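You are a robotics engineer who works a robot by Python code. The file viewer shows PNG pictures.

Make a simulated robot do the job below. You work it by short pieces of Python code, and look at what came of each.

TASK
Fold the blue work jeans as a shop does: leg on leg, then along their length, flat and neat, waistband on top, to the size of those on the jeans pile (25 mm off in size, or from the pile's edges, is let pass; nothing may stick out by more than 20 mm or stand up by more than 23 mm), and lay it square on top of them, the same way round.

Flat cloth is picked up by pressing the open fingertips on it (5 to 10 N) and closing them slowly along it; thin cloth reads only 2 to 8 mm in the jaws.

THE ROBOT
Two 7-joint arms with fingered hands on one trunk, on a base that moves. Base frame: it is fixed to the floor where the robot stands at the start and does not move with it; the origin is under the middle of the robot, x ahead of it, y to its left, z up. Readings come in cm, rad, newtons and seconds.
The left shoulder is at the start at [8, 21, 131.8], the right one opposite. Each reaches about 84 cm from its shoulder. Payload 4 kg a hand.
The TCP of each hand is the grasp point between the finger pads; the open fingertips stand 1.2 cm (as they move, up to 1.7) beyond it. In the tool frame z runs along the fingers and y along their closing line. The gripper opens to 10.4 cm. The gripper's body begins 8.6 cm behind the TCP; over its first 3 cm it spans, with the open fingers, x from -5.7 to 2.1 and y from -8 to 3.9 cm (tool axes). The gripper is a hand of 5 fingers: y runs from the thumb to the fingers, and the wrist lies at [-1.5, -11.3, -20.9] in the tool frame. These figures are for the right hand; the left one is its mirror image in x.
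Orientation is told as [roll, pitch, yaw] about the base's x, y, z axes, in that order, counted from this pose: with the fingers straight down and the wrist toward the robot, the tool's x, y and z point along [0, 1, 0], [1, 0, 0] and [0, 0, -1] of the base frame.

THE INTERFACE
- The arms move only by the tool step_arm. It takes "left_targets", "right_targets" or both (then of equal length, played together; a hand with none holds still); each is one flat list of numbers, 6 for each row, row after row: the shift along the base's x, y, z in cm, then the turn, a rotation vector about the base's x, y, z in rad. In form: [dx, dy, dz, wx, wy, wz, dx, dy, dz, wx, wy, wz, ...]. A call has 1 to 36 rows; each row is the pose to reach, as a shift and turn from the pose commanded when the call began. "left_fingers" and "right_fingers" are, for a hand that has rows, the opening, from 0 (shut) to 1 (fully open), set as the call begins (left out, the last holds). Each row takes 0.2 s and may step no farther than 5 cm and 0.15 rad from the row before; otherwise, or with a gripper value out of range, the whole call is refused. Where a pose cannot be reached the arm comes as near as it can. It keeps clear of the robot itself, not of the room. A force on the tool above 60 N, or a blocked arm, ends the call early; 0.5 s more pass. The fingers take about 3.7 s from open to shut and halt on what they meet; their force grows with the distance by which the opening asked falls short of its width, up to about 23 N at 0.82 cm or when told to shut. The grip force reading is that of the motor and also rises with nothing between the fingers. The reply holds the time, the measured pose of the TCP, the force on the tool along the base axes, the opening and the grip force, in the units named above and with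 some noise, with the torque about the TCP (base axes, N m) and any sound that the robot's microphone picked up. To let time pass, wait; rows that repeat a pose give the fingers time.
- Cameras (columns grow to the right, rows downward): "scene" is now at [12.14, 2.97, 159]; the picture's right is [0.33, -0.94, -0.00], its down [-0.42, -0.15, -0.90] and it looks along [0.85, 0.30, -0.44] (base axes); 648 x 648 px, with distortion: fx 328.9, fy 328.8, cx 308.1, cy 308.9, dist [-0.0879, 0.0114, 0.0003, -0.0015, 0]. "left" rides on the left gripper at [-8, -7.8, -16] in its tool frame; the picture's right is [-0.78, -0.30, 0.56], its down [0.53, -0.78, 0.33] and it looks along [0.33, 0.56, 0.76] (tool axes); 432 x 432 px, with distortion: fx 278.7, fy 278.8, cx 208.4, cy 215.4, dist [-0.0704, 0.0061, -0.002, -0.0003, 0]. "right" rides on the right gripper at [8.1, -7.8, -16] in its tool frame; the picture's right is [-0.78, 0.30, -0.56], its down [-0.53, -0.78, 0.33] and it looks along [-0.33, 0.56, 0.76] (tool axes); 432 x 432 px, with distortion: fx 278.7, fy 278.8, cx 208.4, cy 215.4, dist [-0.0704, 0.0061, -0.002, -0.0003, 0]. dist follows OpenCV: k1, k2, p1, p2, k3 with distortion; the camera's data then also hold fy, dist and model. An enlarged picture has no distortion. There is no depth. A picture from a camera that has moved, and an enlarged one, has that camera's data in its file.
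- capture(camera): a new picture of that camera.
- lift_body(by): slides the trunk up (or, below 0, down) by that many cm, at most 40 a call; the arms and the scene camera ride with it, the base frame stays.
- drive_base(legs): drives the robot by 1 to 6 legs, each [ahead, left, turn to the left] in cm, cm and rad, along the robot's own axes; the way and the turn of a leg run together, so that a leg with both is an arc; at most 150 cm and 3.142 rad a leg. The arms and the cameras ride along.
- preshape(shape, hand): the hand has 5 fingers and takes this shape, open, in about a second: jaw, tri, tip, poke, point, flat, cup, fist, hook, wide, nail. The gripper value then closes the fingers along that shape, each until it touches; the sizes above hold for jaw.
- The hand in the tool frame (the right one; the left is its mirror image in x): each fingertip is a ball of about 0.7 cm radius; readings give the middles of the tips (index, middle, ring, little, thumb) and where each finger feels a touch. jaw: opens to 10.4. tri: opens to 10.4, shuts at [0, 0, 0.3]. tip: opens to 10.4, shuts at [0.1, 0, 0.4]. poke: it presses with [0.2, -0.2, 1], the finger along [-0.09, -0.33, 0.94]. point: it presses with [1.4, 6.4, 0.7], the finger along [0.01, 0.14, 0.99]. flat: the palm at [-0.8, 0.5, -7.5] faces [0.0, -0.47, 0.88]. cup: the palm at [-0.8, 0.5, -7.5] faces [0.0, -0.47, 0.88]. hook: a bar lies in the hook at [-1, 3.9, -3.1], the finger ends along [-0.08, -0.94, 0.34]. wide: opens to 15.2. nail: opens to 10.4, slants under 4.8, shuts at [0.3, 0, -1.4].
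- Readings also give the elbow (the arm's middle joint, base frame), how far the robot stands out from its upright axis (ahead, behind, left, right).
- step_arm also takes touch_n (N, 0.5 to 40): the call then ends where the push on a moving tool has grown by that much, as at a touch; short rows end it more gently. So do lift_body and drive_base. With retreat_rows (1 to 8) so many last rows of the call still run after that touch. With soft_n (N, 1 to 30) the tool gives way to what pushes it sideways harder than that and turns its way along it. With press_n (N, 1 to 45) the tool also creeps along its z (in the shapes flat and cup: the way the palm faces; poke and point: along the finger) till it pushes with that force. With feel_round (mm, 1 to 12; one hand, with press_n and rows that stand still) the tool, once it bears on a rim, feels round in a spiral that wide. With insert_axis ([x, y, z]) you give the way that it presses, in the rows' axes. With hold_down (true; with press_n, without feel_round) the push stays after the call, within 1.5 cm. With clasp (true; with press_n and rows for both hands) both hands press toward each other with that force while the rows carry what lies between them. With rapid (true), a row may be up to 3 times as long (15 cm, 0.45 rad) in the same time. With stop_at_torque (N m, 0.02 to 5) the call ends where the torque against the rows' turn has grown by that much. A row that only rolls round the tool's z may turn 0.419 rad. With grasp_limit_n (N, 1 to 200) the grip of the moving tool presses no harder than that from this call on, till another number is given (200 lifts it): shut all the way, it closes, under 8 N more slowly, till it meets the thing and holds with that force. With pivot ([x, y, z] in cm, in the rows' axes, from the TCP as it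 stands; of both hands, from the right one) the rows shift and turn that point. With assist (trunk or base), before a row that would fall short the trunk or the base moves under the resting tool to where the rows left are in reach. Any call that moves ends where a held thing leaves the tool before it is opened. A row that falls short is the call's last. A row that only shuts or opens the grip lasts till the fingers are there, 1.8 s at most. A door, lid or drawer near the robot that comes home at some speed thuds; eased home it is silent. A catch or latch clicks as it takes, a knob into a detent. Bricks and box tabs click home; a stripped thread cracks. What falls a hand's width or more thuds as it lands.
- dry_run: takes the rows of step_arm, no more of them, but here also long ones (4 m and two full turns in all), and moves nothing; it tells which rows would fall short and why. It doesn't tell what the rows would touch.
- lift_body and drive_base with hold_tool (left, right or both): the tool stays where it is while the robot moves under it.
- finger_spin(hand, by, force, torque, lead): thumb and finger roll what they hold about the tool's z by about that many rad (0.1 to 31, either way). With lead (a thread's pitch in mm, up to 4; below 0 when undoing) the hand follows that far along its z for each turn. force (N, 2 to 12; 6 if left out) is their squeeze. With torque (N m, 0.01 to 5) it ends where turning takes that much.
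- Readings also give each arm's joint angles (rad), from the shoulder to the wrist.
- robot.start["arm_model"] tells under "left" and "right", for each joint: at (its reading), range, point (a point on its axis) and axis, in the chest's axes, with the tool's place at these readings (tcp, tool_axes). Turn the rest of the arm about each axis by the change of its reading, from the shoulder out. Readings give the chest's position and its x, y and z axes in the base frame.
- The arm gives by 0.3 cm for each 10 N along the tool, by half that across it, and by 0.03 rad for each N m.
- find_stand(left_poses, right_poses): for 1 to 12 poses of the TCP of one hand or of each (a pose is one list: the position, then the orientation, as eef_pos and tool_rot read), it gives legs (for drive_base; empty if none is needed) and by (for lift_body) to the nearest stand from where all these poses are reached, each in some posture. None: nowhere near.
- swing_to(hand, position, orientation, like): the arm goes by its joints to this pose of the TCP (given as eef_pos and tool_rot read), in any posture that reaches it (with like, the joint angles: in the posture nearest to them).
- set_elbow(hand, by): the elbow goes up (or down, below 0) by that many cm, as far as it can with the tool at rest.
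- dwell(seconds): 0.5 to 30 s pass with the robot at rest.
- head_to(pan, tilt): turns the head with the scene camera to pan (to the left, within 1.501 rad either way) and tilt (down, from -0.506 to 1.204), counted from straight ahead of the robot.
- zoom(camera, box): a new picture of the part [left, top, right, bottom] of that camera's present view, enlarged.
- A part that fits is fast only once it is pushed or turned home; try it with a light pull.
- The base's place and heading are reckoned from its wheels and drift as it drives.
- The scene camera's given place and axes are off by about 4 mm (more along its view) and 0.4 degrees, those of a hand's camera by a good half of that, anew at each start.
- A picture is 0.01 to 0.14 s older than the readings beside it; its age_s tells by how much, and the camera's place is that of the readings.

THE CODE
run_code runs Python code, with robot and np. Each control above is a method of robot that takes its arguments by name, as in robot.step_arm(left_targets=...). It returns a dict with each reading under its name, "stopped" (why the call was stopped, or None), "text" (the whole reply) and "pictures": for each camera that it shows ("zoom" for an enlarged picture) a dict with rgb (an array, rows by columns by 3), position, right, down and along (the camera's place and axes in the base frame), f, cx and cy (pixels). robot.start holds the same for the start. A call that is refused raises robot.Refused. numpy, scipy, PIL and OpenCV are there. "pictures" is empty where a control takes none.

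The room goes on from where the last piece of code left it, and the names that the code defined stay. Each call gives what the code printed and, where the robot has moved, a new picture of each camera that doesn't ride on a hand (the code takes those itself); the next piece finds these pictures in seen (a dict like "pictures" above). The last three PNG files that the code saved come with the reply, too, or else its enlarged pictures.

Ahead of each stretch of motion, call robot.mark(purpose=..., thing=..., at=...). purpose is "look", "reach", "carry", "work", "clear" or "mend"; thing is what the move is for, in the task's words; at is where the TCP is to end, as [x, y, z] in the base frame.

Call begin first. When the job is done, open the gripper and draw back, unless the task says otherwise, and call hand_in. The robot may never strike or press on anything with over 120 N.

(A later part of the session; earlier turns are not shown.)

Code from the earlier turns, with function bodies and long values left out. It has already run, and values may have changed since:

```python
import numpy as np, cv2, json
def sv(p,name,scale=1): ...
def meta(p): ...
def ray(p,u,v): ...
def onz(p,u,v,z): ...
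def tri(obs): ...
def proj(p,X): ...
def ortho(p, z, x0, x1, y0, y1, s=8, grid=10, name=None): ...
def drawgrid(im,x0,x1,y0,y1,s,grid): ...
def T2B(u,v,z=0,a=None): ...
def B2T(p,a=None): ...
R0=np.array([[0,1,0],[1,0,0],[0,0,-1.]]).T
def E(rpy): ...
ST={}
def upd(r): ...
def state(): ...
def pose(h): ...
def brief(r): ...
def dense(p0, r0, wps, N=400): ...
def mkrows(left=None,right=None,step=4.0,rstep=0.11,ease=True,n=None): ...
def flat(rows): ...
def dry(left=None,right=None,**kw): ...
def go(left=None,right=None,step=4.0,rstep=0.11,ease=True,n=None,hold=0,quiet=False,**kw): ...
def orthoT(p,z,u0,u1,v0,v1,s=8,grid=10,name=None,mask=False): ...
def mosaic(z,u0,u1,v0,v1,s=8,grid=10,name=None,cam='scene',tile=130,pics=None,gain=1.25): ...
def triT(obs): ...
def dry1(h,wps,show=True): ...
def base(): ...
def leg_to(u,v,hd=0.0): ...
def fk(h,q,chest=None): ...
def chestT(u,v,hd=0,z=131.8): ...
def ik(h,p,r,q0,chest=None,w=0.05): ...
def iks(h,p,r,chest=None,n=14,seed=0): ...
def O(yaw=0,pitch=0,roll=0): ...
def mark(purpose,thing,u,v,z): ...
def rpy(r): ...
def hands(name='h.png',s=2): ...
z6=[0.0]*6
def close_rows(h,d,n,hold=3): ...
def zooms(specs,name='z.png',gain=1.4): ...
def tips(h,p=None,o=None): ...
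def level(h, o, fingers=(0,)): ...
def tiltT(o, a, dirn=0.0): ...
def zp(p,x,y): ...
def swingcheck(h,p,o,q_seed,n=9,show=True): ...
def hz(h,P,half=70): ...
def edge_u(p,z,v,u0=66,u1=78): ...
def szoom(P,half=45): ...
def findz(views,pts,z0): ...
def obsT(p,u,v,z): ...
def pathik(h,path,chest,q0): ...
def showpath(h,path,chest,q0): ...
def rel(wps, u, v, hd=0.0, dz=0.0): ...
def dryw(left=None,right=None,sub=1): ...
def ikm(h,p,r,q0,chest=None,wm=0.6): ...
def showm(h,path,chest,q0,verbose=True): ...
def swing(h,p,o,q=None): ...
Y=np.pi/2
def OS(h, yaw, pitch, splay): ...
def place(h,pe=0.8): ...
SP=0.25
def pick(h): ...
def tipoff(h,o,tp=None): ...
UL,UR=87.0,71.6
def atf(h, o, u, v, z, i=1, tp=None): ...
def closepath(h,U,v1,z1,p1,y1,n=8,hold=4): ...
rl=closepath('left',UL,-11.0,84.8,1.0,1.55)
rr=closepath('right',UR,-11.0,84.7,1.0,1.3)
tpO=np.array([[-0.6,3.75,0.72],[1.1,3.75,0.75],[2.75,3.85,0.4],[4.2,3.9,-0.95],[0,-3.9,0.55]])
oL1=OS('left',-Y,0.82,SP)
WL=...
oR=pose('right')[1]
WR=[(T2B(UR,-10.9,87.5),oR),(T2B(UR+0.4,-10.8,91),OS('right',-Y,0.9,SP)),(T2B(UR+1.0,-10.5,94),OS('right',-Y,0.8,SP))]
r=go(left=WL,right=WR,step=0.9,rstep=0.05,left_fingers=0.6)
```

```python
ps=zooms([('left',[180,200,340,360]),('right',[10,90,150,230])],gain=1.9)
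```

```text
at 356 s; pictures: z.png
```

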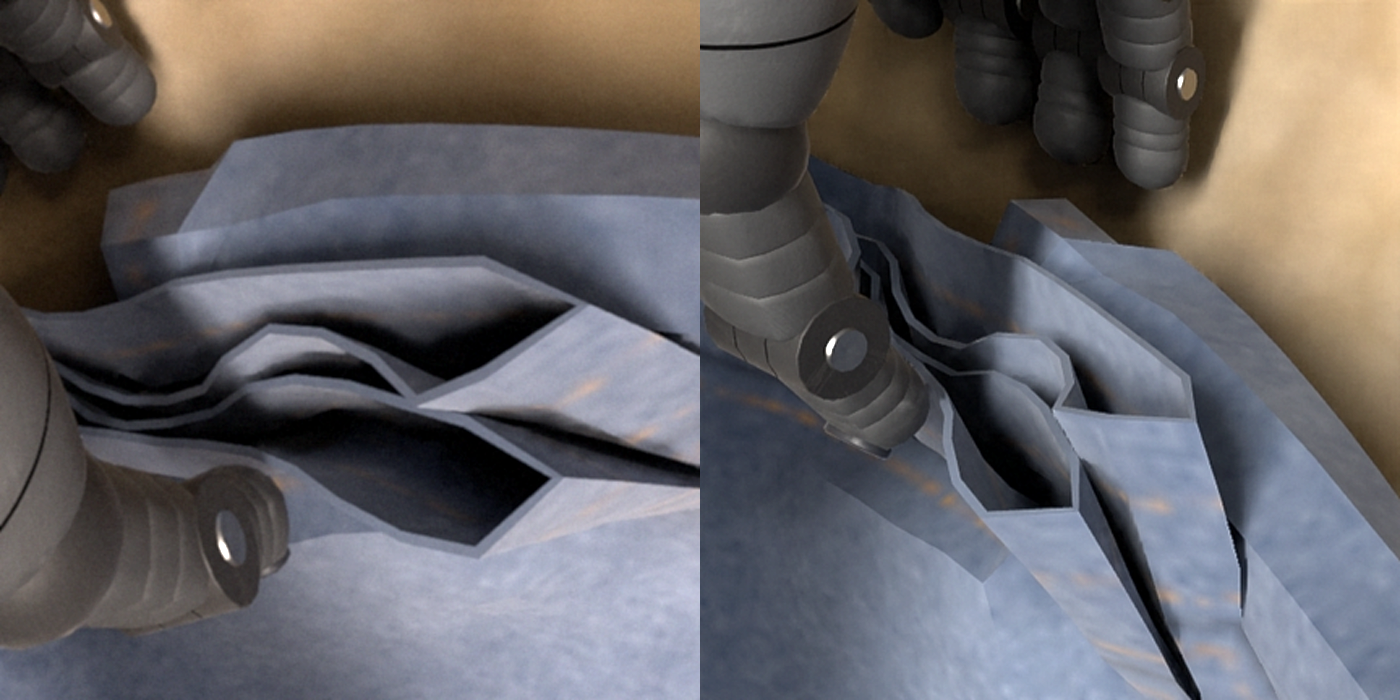

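```python
pl,pr=ps
for nm,a,b in [('far corner low',(109,190),(363,199)),('far corner up',(102,246),(313,200)),('kink low',(235,141),(471,251)),('kink up',(180,232),(368,239)),('wb low half corner',(585,305),(496,422)),('wb low ply',(485,257),(491,376)),('wb ply2',(418,405),(354,408)),('wb up half corner',(560,478),(379,512)),('wb top ply',(480,556),(286,515))]:
    print(nm,triT([zp(pl,*a),zp(pr,*b)]))
```

```text
far corner low (array([ 87.03, -14.22,  84.73]), [0.0, 0.0])
far corner up (array([ 87.21, -13.98,  86.38]), [0.04, 0.04])
kink low (array([ 84.58, -14.34,  85.57]), [0.03, 0.03])
kink up (array([ 85.87, -13.87,  86.98]), [0.05, 0.05])
wb low half corner (array([ 81.39, -12.99,  91.98]), [0.07, 0.07])
wb low ply (array([ 82.06, -13.31,  90.64]), [0.07, 0.07])
wb ply2 (array([ 83.63, -12.02,  91.03]), [0.04, 0.04])
wb up half corner (array([ 82.48, -10.93,  91.85]), [0.05, 0.05])
wb top ply (array([ 83.75, -10.22,  91.69]), [0.04, 0.04])
at 356 s; pictures: none, as the robot has not moved
```

```python
tpF=np.array([[-0.6,5.9,0.3],[1.1,5.9,0.4],[2.8,5.95,0.0],[4.3,5.7,-1.9],[0,-6,0.2]])
o92=OS('left',-Y,0.92,SP)
a=atf('left',o92,86.0,-15.6,83.15,tp=tpF)
pR,oR=pose('right')
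r1=mkrows(left=[a],right=[(pR,oR)],n=6,ease=False)
b=atf('left',o92,85.4,-14.4,83.05,tp=tpF);c=atf('left',o92,85.5,-10.6,83.1,tp=tpF)
p0,o0=pose('left')
def rowto(h,w):
    p0,o0=pose(h);return np.r_[w[0]-p0,(w[1]*o0.inv()).as_rotvec()]
def seg(r0,r1,n): return [r0+(r1-r0)*(k+1)/n for k in range(n)]
ra,rb,rc=[rowto('left',w) for w in (a,b,c)]
rl=np.array(seg(z6*1.0 if isinstance(z6,np.ndarray) else np.zeros(6),ra,6)+seg(ra,rb,2)+seg(rb,rc,6))
print(B2T(a[0]).round(1),B2T(c[0]).round(1))
r=upd(robot.step_arm(**flat({'left_targets':rl}),left_fingers=1.0));brief(r)
print(tips('left').round(2))
L,R=hands()
ps=zooms([('scene',[170,235,320,385])],gain=1.7)
```

```text
[ 86.  -12.6  88.2] [85.5 -7.6 88.2]
t 359.2 stopped: None
  left T [85.52 -7.63 88.24] rot [-0.248, 0.92, -1.683] F [-0.3, -4.1, -0.5] open 9.61 grip 0.1 elb [ 92.  12. 118.]
  right T [ 72.6  -10.4   93.95] rot [0.243, 0.803, -1.691] F [2.2, 1.8, -4.2] open 0.0 grip 11.8 elb [ 40. -31. 120.]
  | left joints allow a turn about the tool's z of: [1.047, -1.92]
[[ 84.85 -11.19  83.48]
 [ 86.55 -10.63  83.17]
 [ 88.23 -10.67  83.17]
 [ 90.17 -11.83  84.18]
 [ 85.5   -3.87  92.86]]
at 360 s; pictures: scene, h.png, z.png
```

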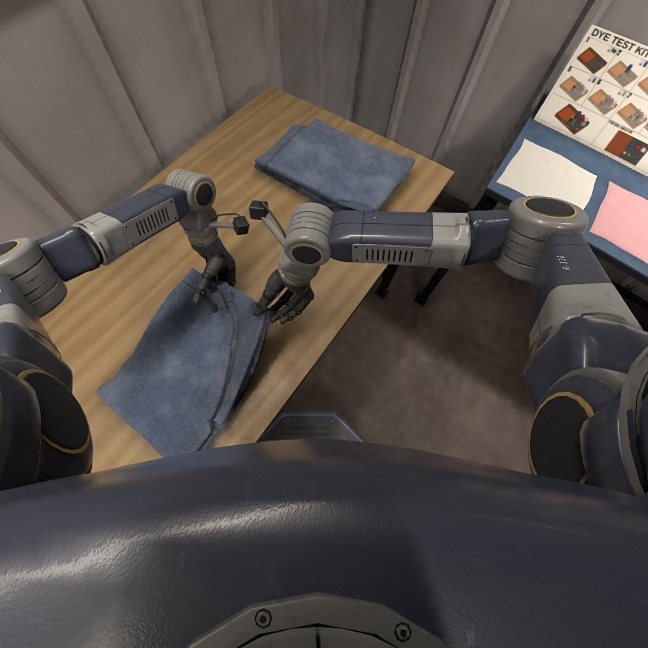

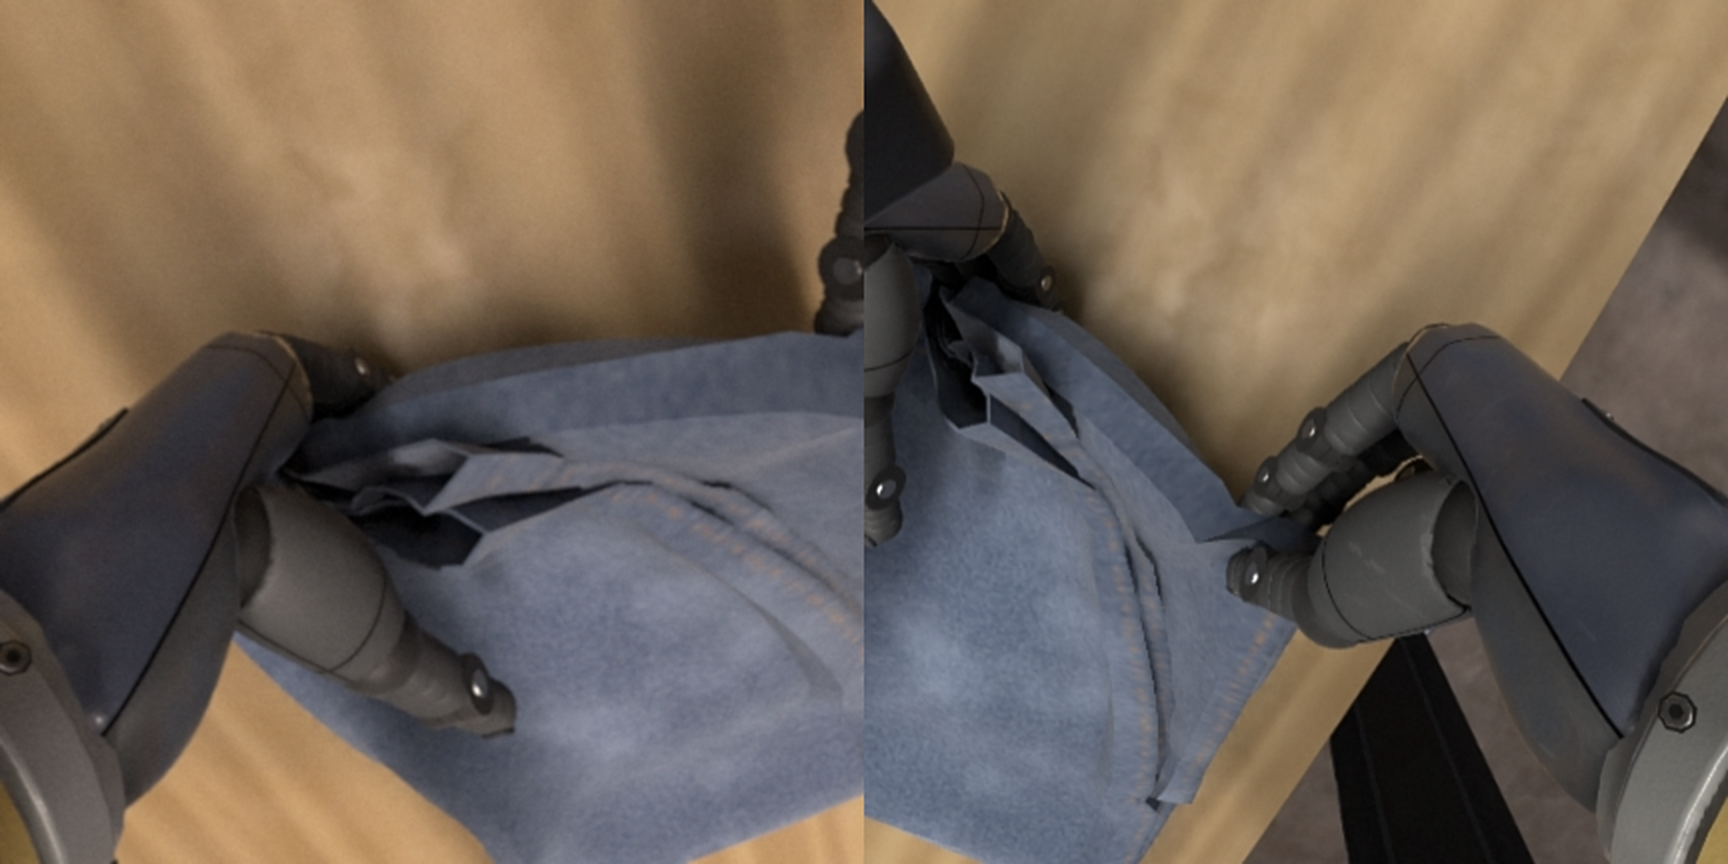

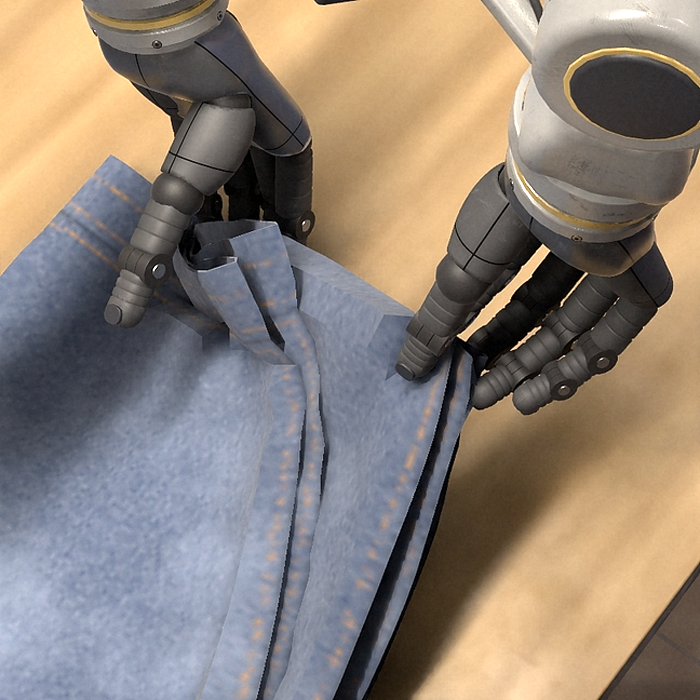

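```python
pL,oLc=pose('left')
WL=[(T2B(86.3,-7.8,88.25),o92),(T2B(87.0,-8.0,88.3),o92)]
WR=[(T2B(71.8,-10.8,90.3),OS('right',-Y,0.9,SP)),(T2B(71.0,-11.2,86.8),OS('right',-Y,0.95,SP))]
r=go(left=WL,right=WR,step=1.1,rstep=0.05)
print(tips('left').round(2));print(tips('right').round(2))
L,R=hands()
ps=zooms([('scene',[170,235,320,385])],gain=1.7)
```

```text
t 363.6 stopped: None
  left T [86.92 -7.99 88.29] rot [-0.251, 0.922, -1.677] F [-2.2, -1.5, -1.2] open 9.86 grip 0.0 elb [ 92.  12. 118.]
  right T [ 71.03 -11.31  86.85] rot [0.258, 0.943, -1.674] F [0.5, 0.3, 1.6] open 0.0 grip 12.0 elb [ 37. -30. 116.]
  | left joints allow a turn about the tool's z of: [0.873, -1.92]
  | right joints allow a turn about the tool's z of: [1.571, -0.873]
[[ 86.15 -11.58  83.47]
 [ 87.96 -10.97  83.21]
 [ 89.64 -10.99  83.21]
 [ 91.62 -12.    84.25]
 [ 86.87  -4.24  92.92]]
[[ 71.88 -11.33  86.17]
 [ 70.18 -11.03  85.85]
 [ 68.5  -10.69  86.38]
 [ 66.57 -11.54  86.72]
 [ 71.21 -10.11  87.86]]
at 364 s; pictures: scene, h.png, z.png
```

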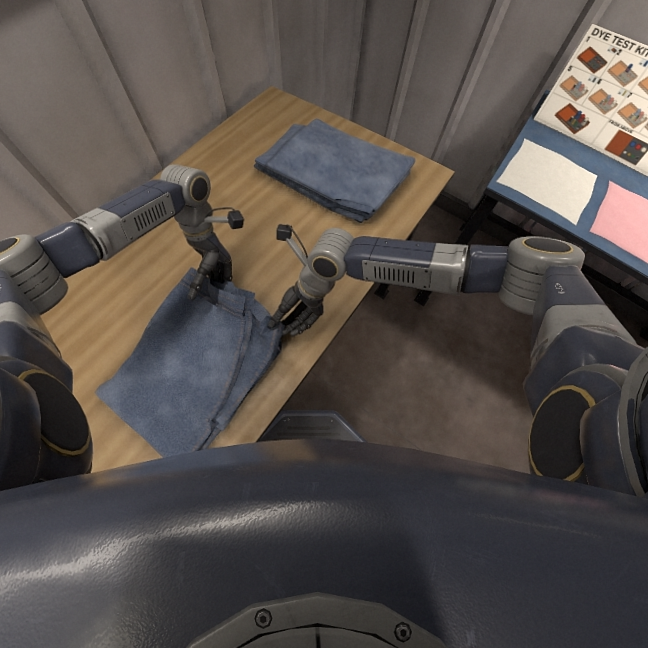

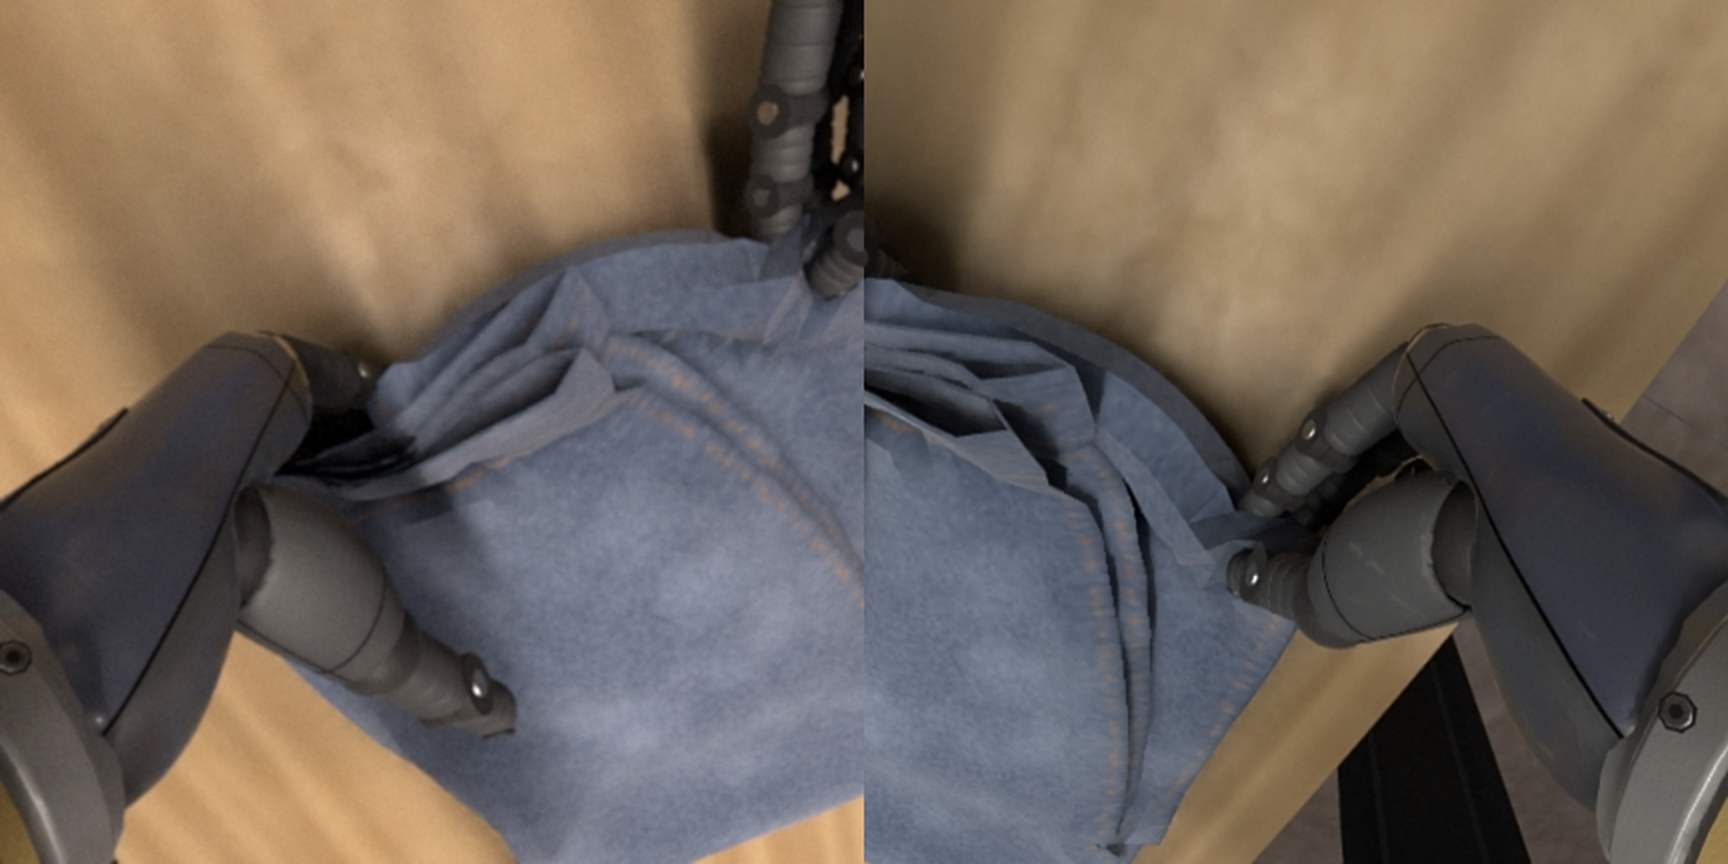

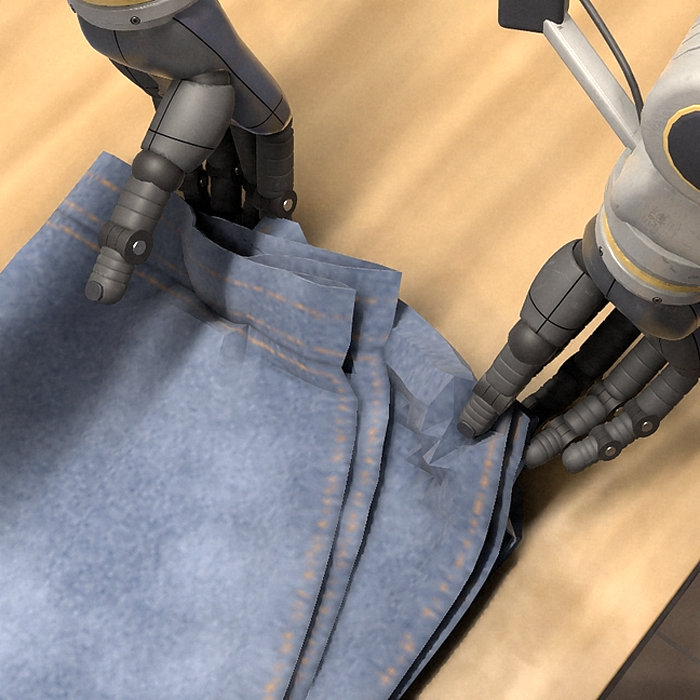

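```python
pk=mosaic(85,58,105,-25,32,s=16,name='m.png')
ps=zooms([('left',[130,130,290,290]),('right',[0,100,180,280])],gain=1.9)
```

```text
at 364 s; pictures: m.png, z.png
```

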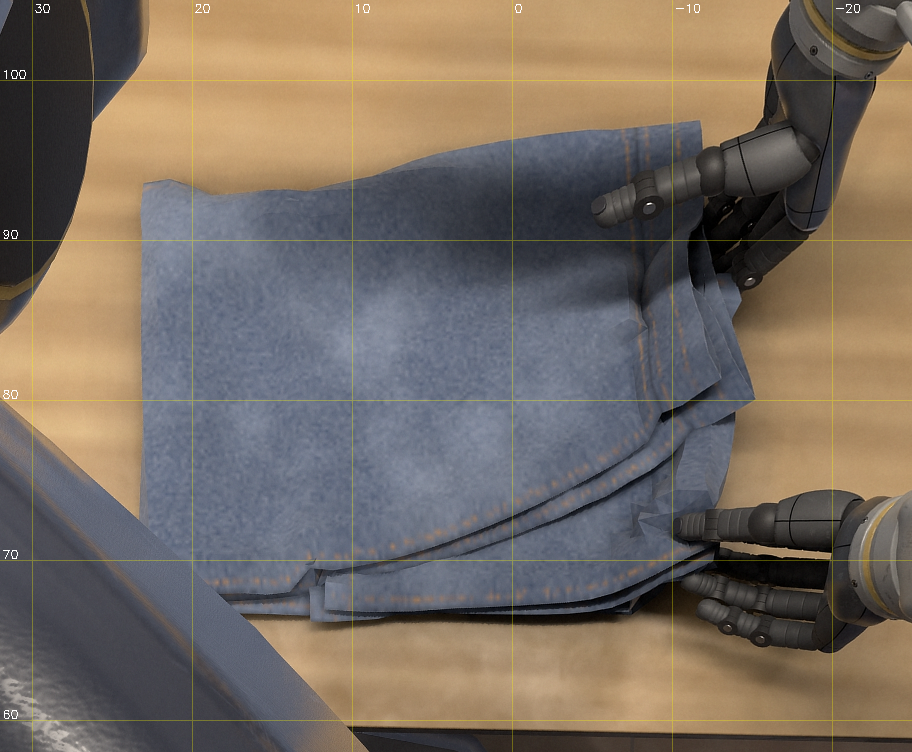

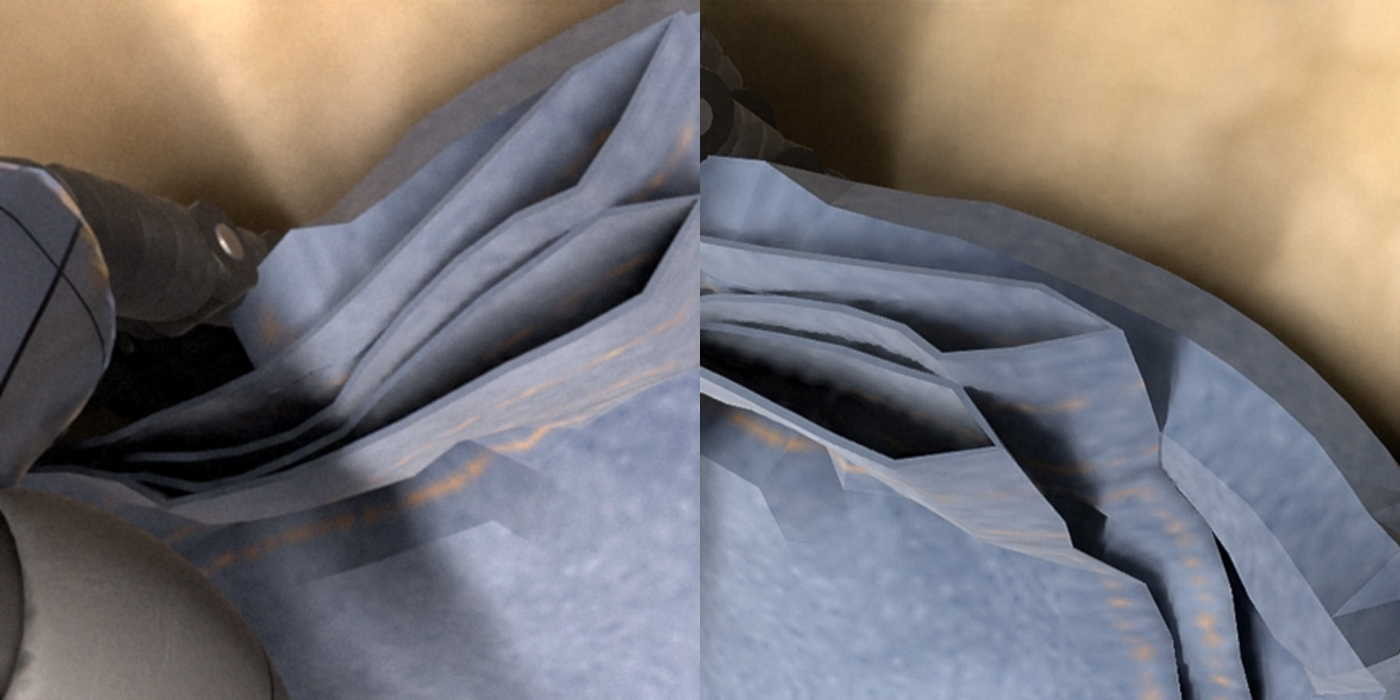

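```python
ps=zooms([('left',[230,100,370,240]),('right',[30,140,170,280]),],gain=1.9)
ps2=zooms([('scene',[215,270,285,340])],gain=1.9,name='z2.png')
```

```text
at 364 s; pictures: z.png, z2.png
```

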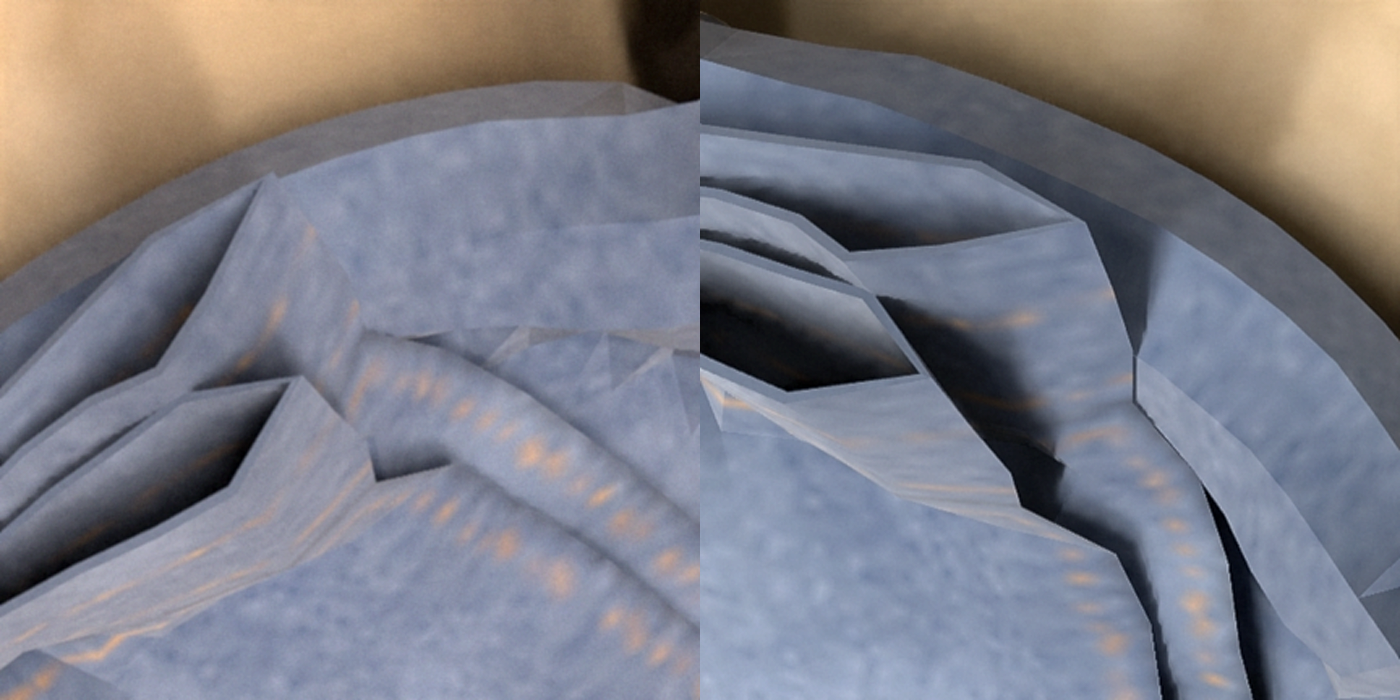

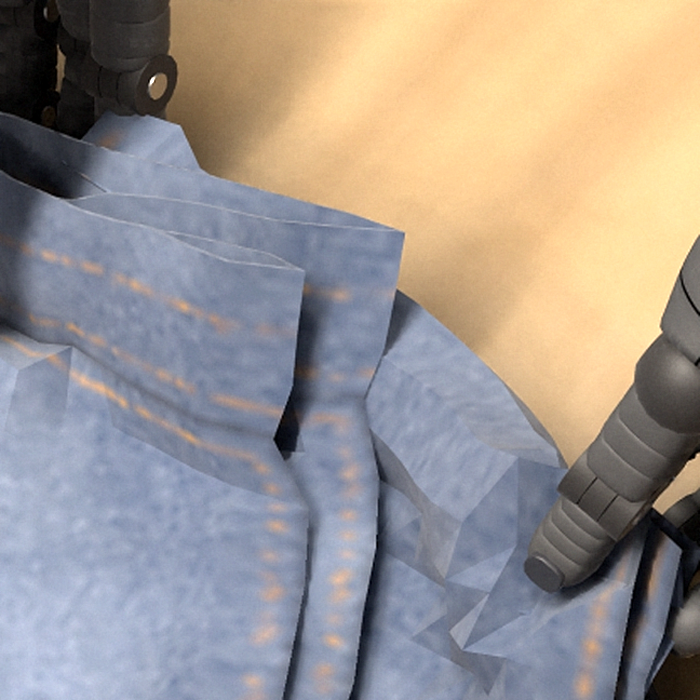

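```python
pl,pr=ps;psn=ps2[0]
for nm,a,b,c in [('low corner',(272,174),(385,221),(405,233)),('up corner',(303,377),(225,376),(305,270)),('low seam',(362,328),(435,400),(366,400)),('up seam',(377,481),(320,506),(274,440)),('ply2 kink',(160,372),(148,253),None),('fold top row',(350,275),(438,357),(385,357))]:
    ob=[zp(pl,*a),zp(pr,*b)]+([zp(psn,*c)] if c else [])
    print(nm,triT(ob))
print('far corner', triT([zp(psn,180,124),obsT(robot.capture(camera='left')['pictures']['left'],85.5,-14,86)]))
def camT(h,p,o):
    M=o.as_matrix()@R0;sx=-1 if h=='left' else 1;return B2T(p+M@[8*sx,-7.8,-16])
print('L cam',camT('left',*pose('left')).round(1),'R cam',camT('right',*pose('right')).round(1))
tp45=np.array([[0.6,3.0,0.45],[-1.1,3.0,0.5],[-2.7,3.05,0.1],[-4.2,3.2,-1.2],[0,-3.05,0.3]])
for sp,psi,pi in [(0.5,0.3,1.0),(0.4,0.5,0.9),(0.3,0.7,0.85),(0.65,0.1,1.0)]:
    o=OS('right',-Y-psi,pi,sp);p=T2B(80,-11.5,88.5)
    print(sp,psi,pi,'cam',camT('right',p,o).round(1),tipoff('right',o,tp45).round(1).tolist())
    print('   ',dryw(right=[(T2B(72,-15,88),OS('right',-Y-psi/2,pi,sp)),(T2B(78,-15,88.5),o),(p,o)]))
```

```text
low corner (array([ 78.85, -14.15,  87.86]), [0.28, 0.09, 0.2])
up corner (array([ 79.64, -11.89,  88.91]), [0.24, 0.08, 0.17])
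low seam (array([ 77.89, -11.03,  85.64]), [0.23, 0.05, 0.19])
up seam (array([78.68, -8.98, 86.28]), [0.18, 0.06, 0.13])
ply2 kink (array([ 81.24, -12.38,  87.95]), [0.13, 0.13])
fold top row (array([ 77.96, -11.98,  86.21]), [0.2, 0.04, 0.17])
far corner (array([ 85.5 , -14.03,  86.32]), [0.04, 0.04])
L cam [ 83.2 -17.2 105.1] R cam [ 74.7 -20.9 103.4]
0.5 0.3 1.0 cam [ 76.2 -21.7 104.7] [[0.3, -1.7, -2.6], [-0.9, -0.6, -3.0], [-2.4, 0.2, -3.3], [-4.3, 0.4, -3.2], [0.7, 1.7, 2.4]]
    every row is in reach
0.4 0.5 0.9 cam [ 76.6 -20.1 105.7] [[-0.2, -1.9, -2.5], [-1.3, -0.6, -2.9], [-2.6, 0.3, -3.1], [-4.6, 0.7, -2.8], [1.1, 1.8, 2.2]]
    every row is in reach
0.3 0.7 0.85 cam [ 77.  -19.6 106. ] [[-0.6, -1.8, -2.4], [-1.6, -0.5, -2.8], [-2.8, 0.6, -2.9], [-4.7, 1.3, -2.5], [1.5, 1.6, 2.1]]
    every row is in reach
0.65 0.1 1.0 cam [ 75.6 -21.7 104.6] [[0.6, -1.7, -2.5], [-0.6, -0.7, -3.1], [-2.1, 0.0, -3.5], [-4.1, 0.0, -3.5], [0.4, 1.8, 2.4]]
    every row is in reach
at 364 s; pictures: scene
```

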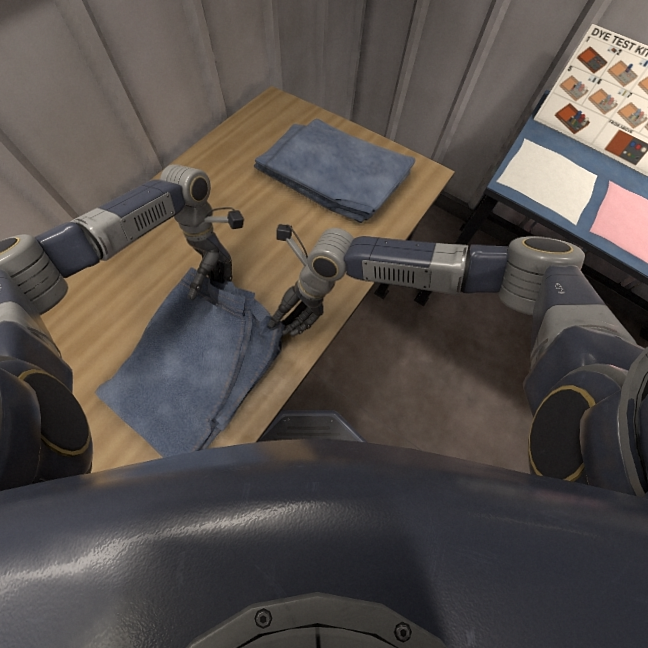

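```python
mark('mend','blue work jeans, waistband corner',80.3,-11,88)
r=go(right=[(T2B(69.4,-12.2,86.1),OS('right',-Y,0.93,SP))],step=0.8,ease=False)
oW=OS('right',-Y-0.25,0.97,0.45)
W=[(T2B(69.3,-15.8,86.4),OS('right',-Y,0.9,SP)),(T2B(73,-17.3,88.3),OS('right',-Y-0.1,0.93,0.35)),(T2B(79.6,-15.6,89.4),oW)]
rows=mkrows(right=W,step=1.4)['right_targets'];rows=np.vstack([np.zeros((3,6)),rows])
print(robot.dry_run(**flat({'right_targets':rows}))['text'][:100])
r=upd(robot.step_arm(**flat({'right_targets':rows}),right_fingers=0.47));brief(r)
print(tips('right').round(2))
L,R=hands()
ps=zooms([('scene',[170,235,320,385])],gain=1.7)
```

```text
t 365.4 stopped: None
  left T [86.93 -7.97 88.31] rot [-0.251, 0.922, -1.677] F [-2.1, -1.3, -1.3] open 9.86 grip 0.0 elb [ 92.  12. 118.]
  right T [ 69.26 -12.23  86.16] rot [0.246, 0.937, -1.684] F [0.0, 0.9, -0.3] open 0.0 grip 11.9 elb [ 35. -30. 116.]
  | right joints allow a turn about the tool's z of: [1.745, -0.873]
every row is in reach
right fingertips at the last pose, as now bent (base frame): [[78.2, -24.7, 88
t 369.9 stopped: None
  left T [86.93 -7.98 88.29] rot [-0.251, 0.922, -1.676] F [-2.0, -1.6, -1.1] open 9.59 grip 0.1 elb [ 92.  12. 118.]
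  right T [ 79.6  -15.59  89.4 ] rot [0.45, 0.963, -1.929] F [-1.2, 1.3, 0.0] open 4.86 grip 0.2 elb [ 39. -29. 115.]
  | right joints allow a turn about the tool's z of: [1.571, -2.793]
[[ 79.89 -17.56  86.72]
 [ 78.59 -16.51  86.29]
 [ 76.96 -15.75  86.07]
 [ 75.01 -15.68  86.23]
 [ 80.26 -13.7   91.9 ]]
at 371 s; pictures: scene, h.png, z.png
```

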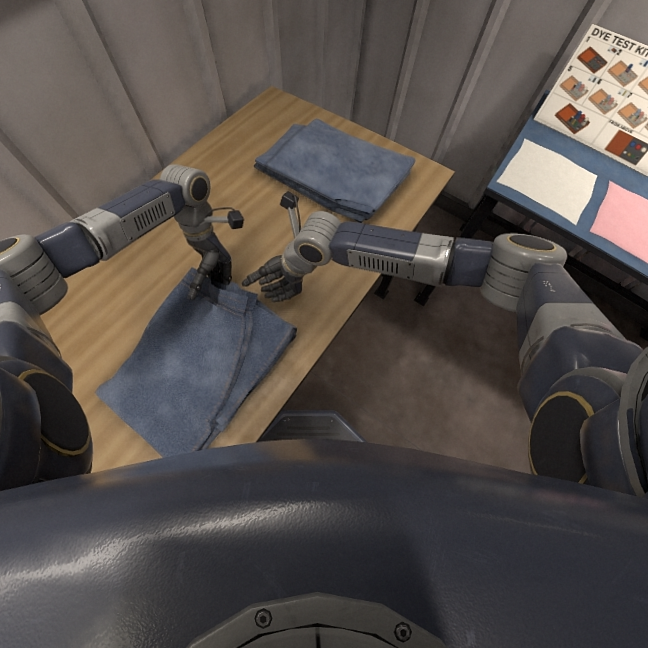

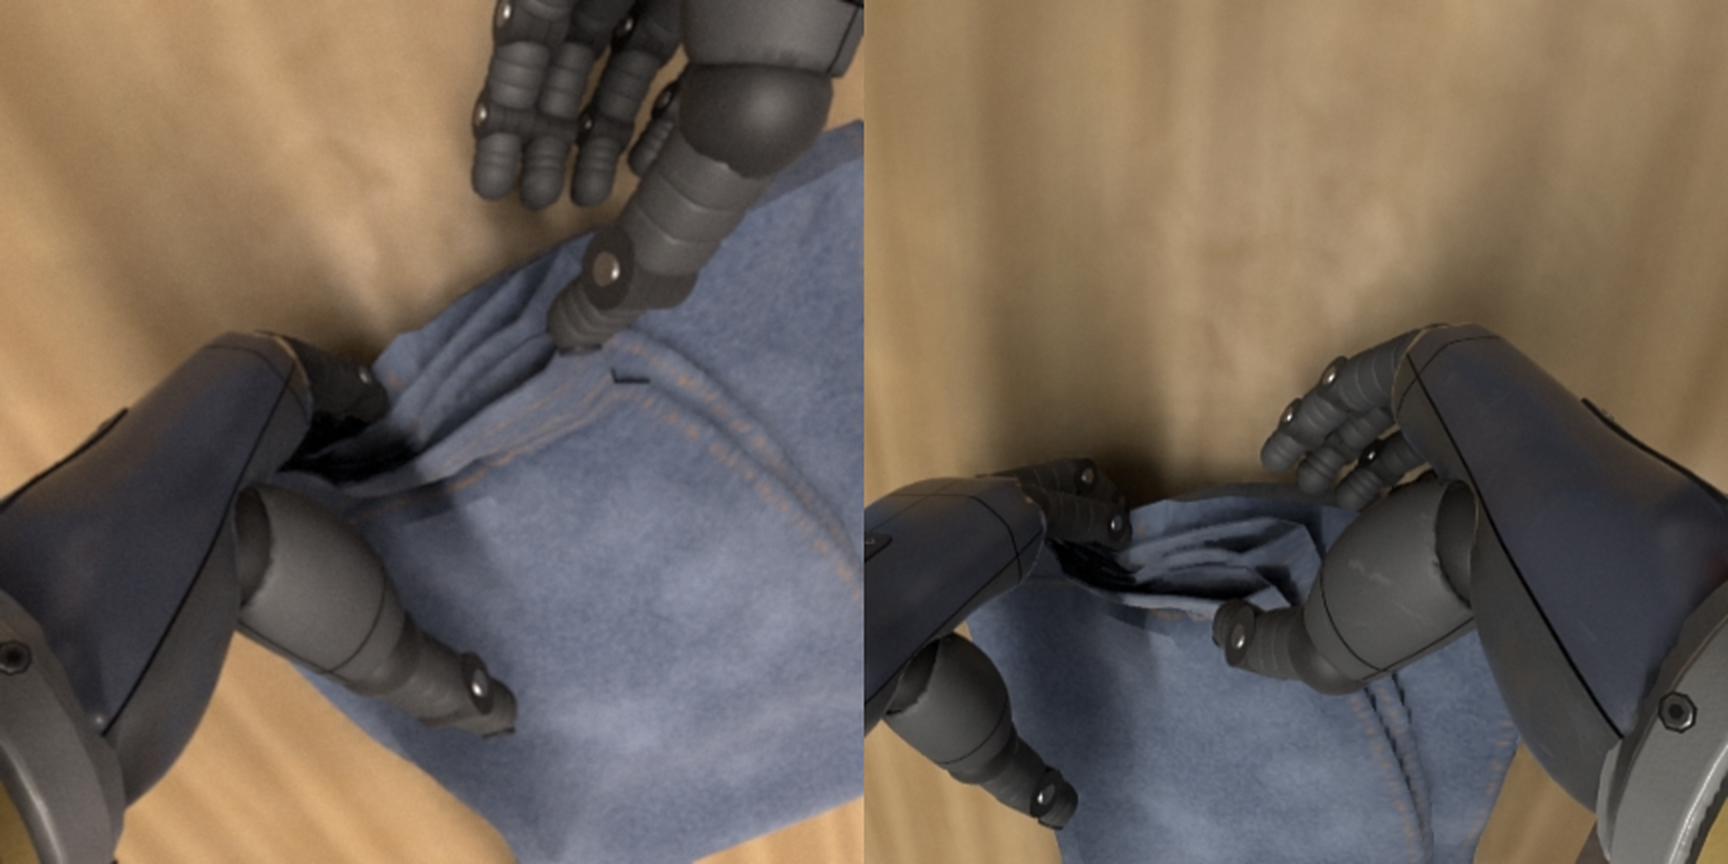

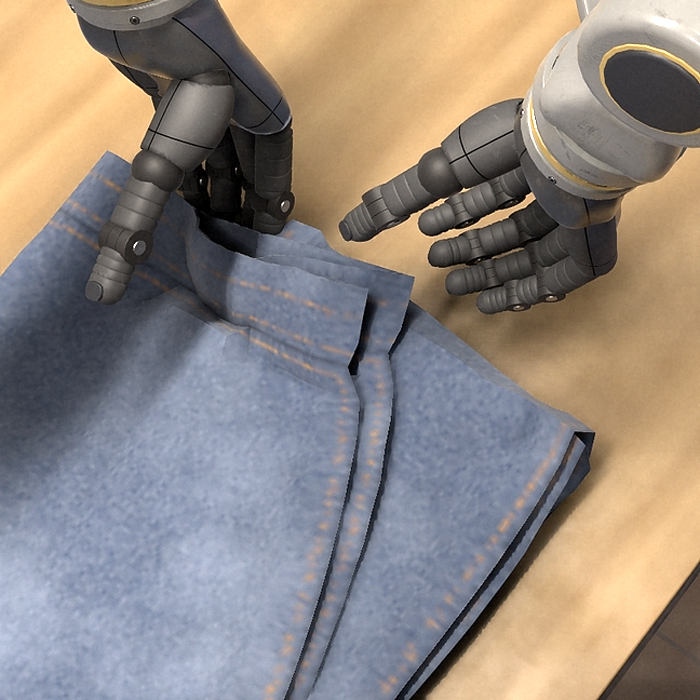

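```python
pk=mosaic(85,58,105,-25,32,s=16,name='m.png')
ps=zooms([('left',[140,130,280,270]),('right',[80,200,240,360])],gain=2.0)
```

```text
at 376 s; pictures: m.png, z.png
```

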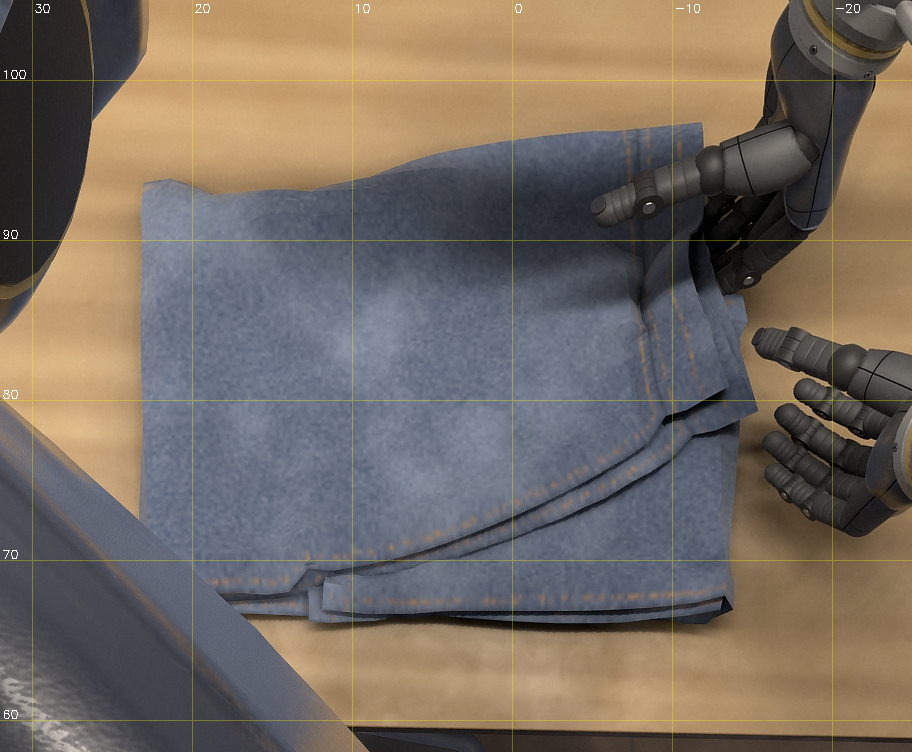

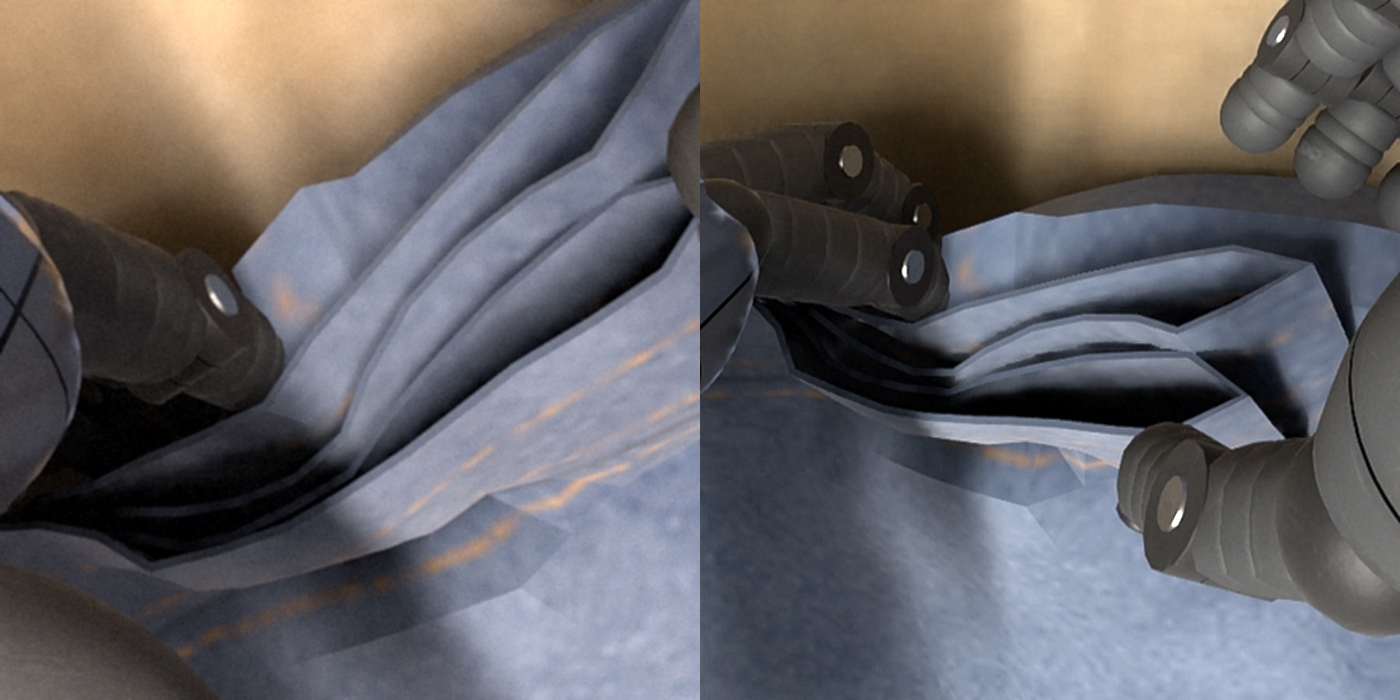

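```python
r=go(right=[(T2B(80.0,-13.0,88.9),oW),(T2B(80.3,-10.6,88.25),oW)],step=0.8,quiet=True)
print(tips('right').round(2))
r=go(right=[(T2B(80.3,-11.2,88.2),oW)],n=6,hold=4,ease=False,right_fingers=0.0,grasp_limit_n=9)
print(tips('right').round(2),ST['right_fingertips'])
L,R=hands()
ps=zooms([('scene',[170,235,320,385])],gain=1.7)
```

```text
[[ 80.61 -12.54  85.52]
 [ 79.32 -11.49  85.09]
 [ 77.68 -10.72  84.89]
 [ 75.73 -10.66  85.04]
 [ 80.97  -8.74  90.74]]
t 382.6 stopped: None
  left T [86.94 -7.95 88.29] rot [-0.251, 0.922, -1.676] F [-1.9, -1.3, -0.9] open 9.86 grip 0.1 elb [ 92.  12. 118.]
  right T [ 80.32 -11.2   88.22] rot [0.452, 0.97, -1.93] F [-0.7, 3.6, 0.3] open 0.0 grip 8.5 elb [ 40. -28. 114.]
  | right joints allow a turn about the tool's z of: [1.745, -2.967]
[[ 80.98 -11.48  87.98]
 [ 79.59 -10.48  87.25]
 [ 78.23  -9.52  87.55]
 [ 76.25  -9.69  87.63]
 [ 80.64 -10.26  89.04]] [[0.62, 0.26, 0.36], [-1.22, 0.51, 0.49], [-2.76, -0.08, 0.1], [-4.19, 0.22, -1.24], [-0.08, -1.24, 0.36]]
at 383 s; pictures: scene, h.png, z.png
```

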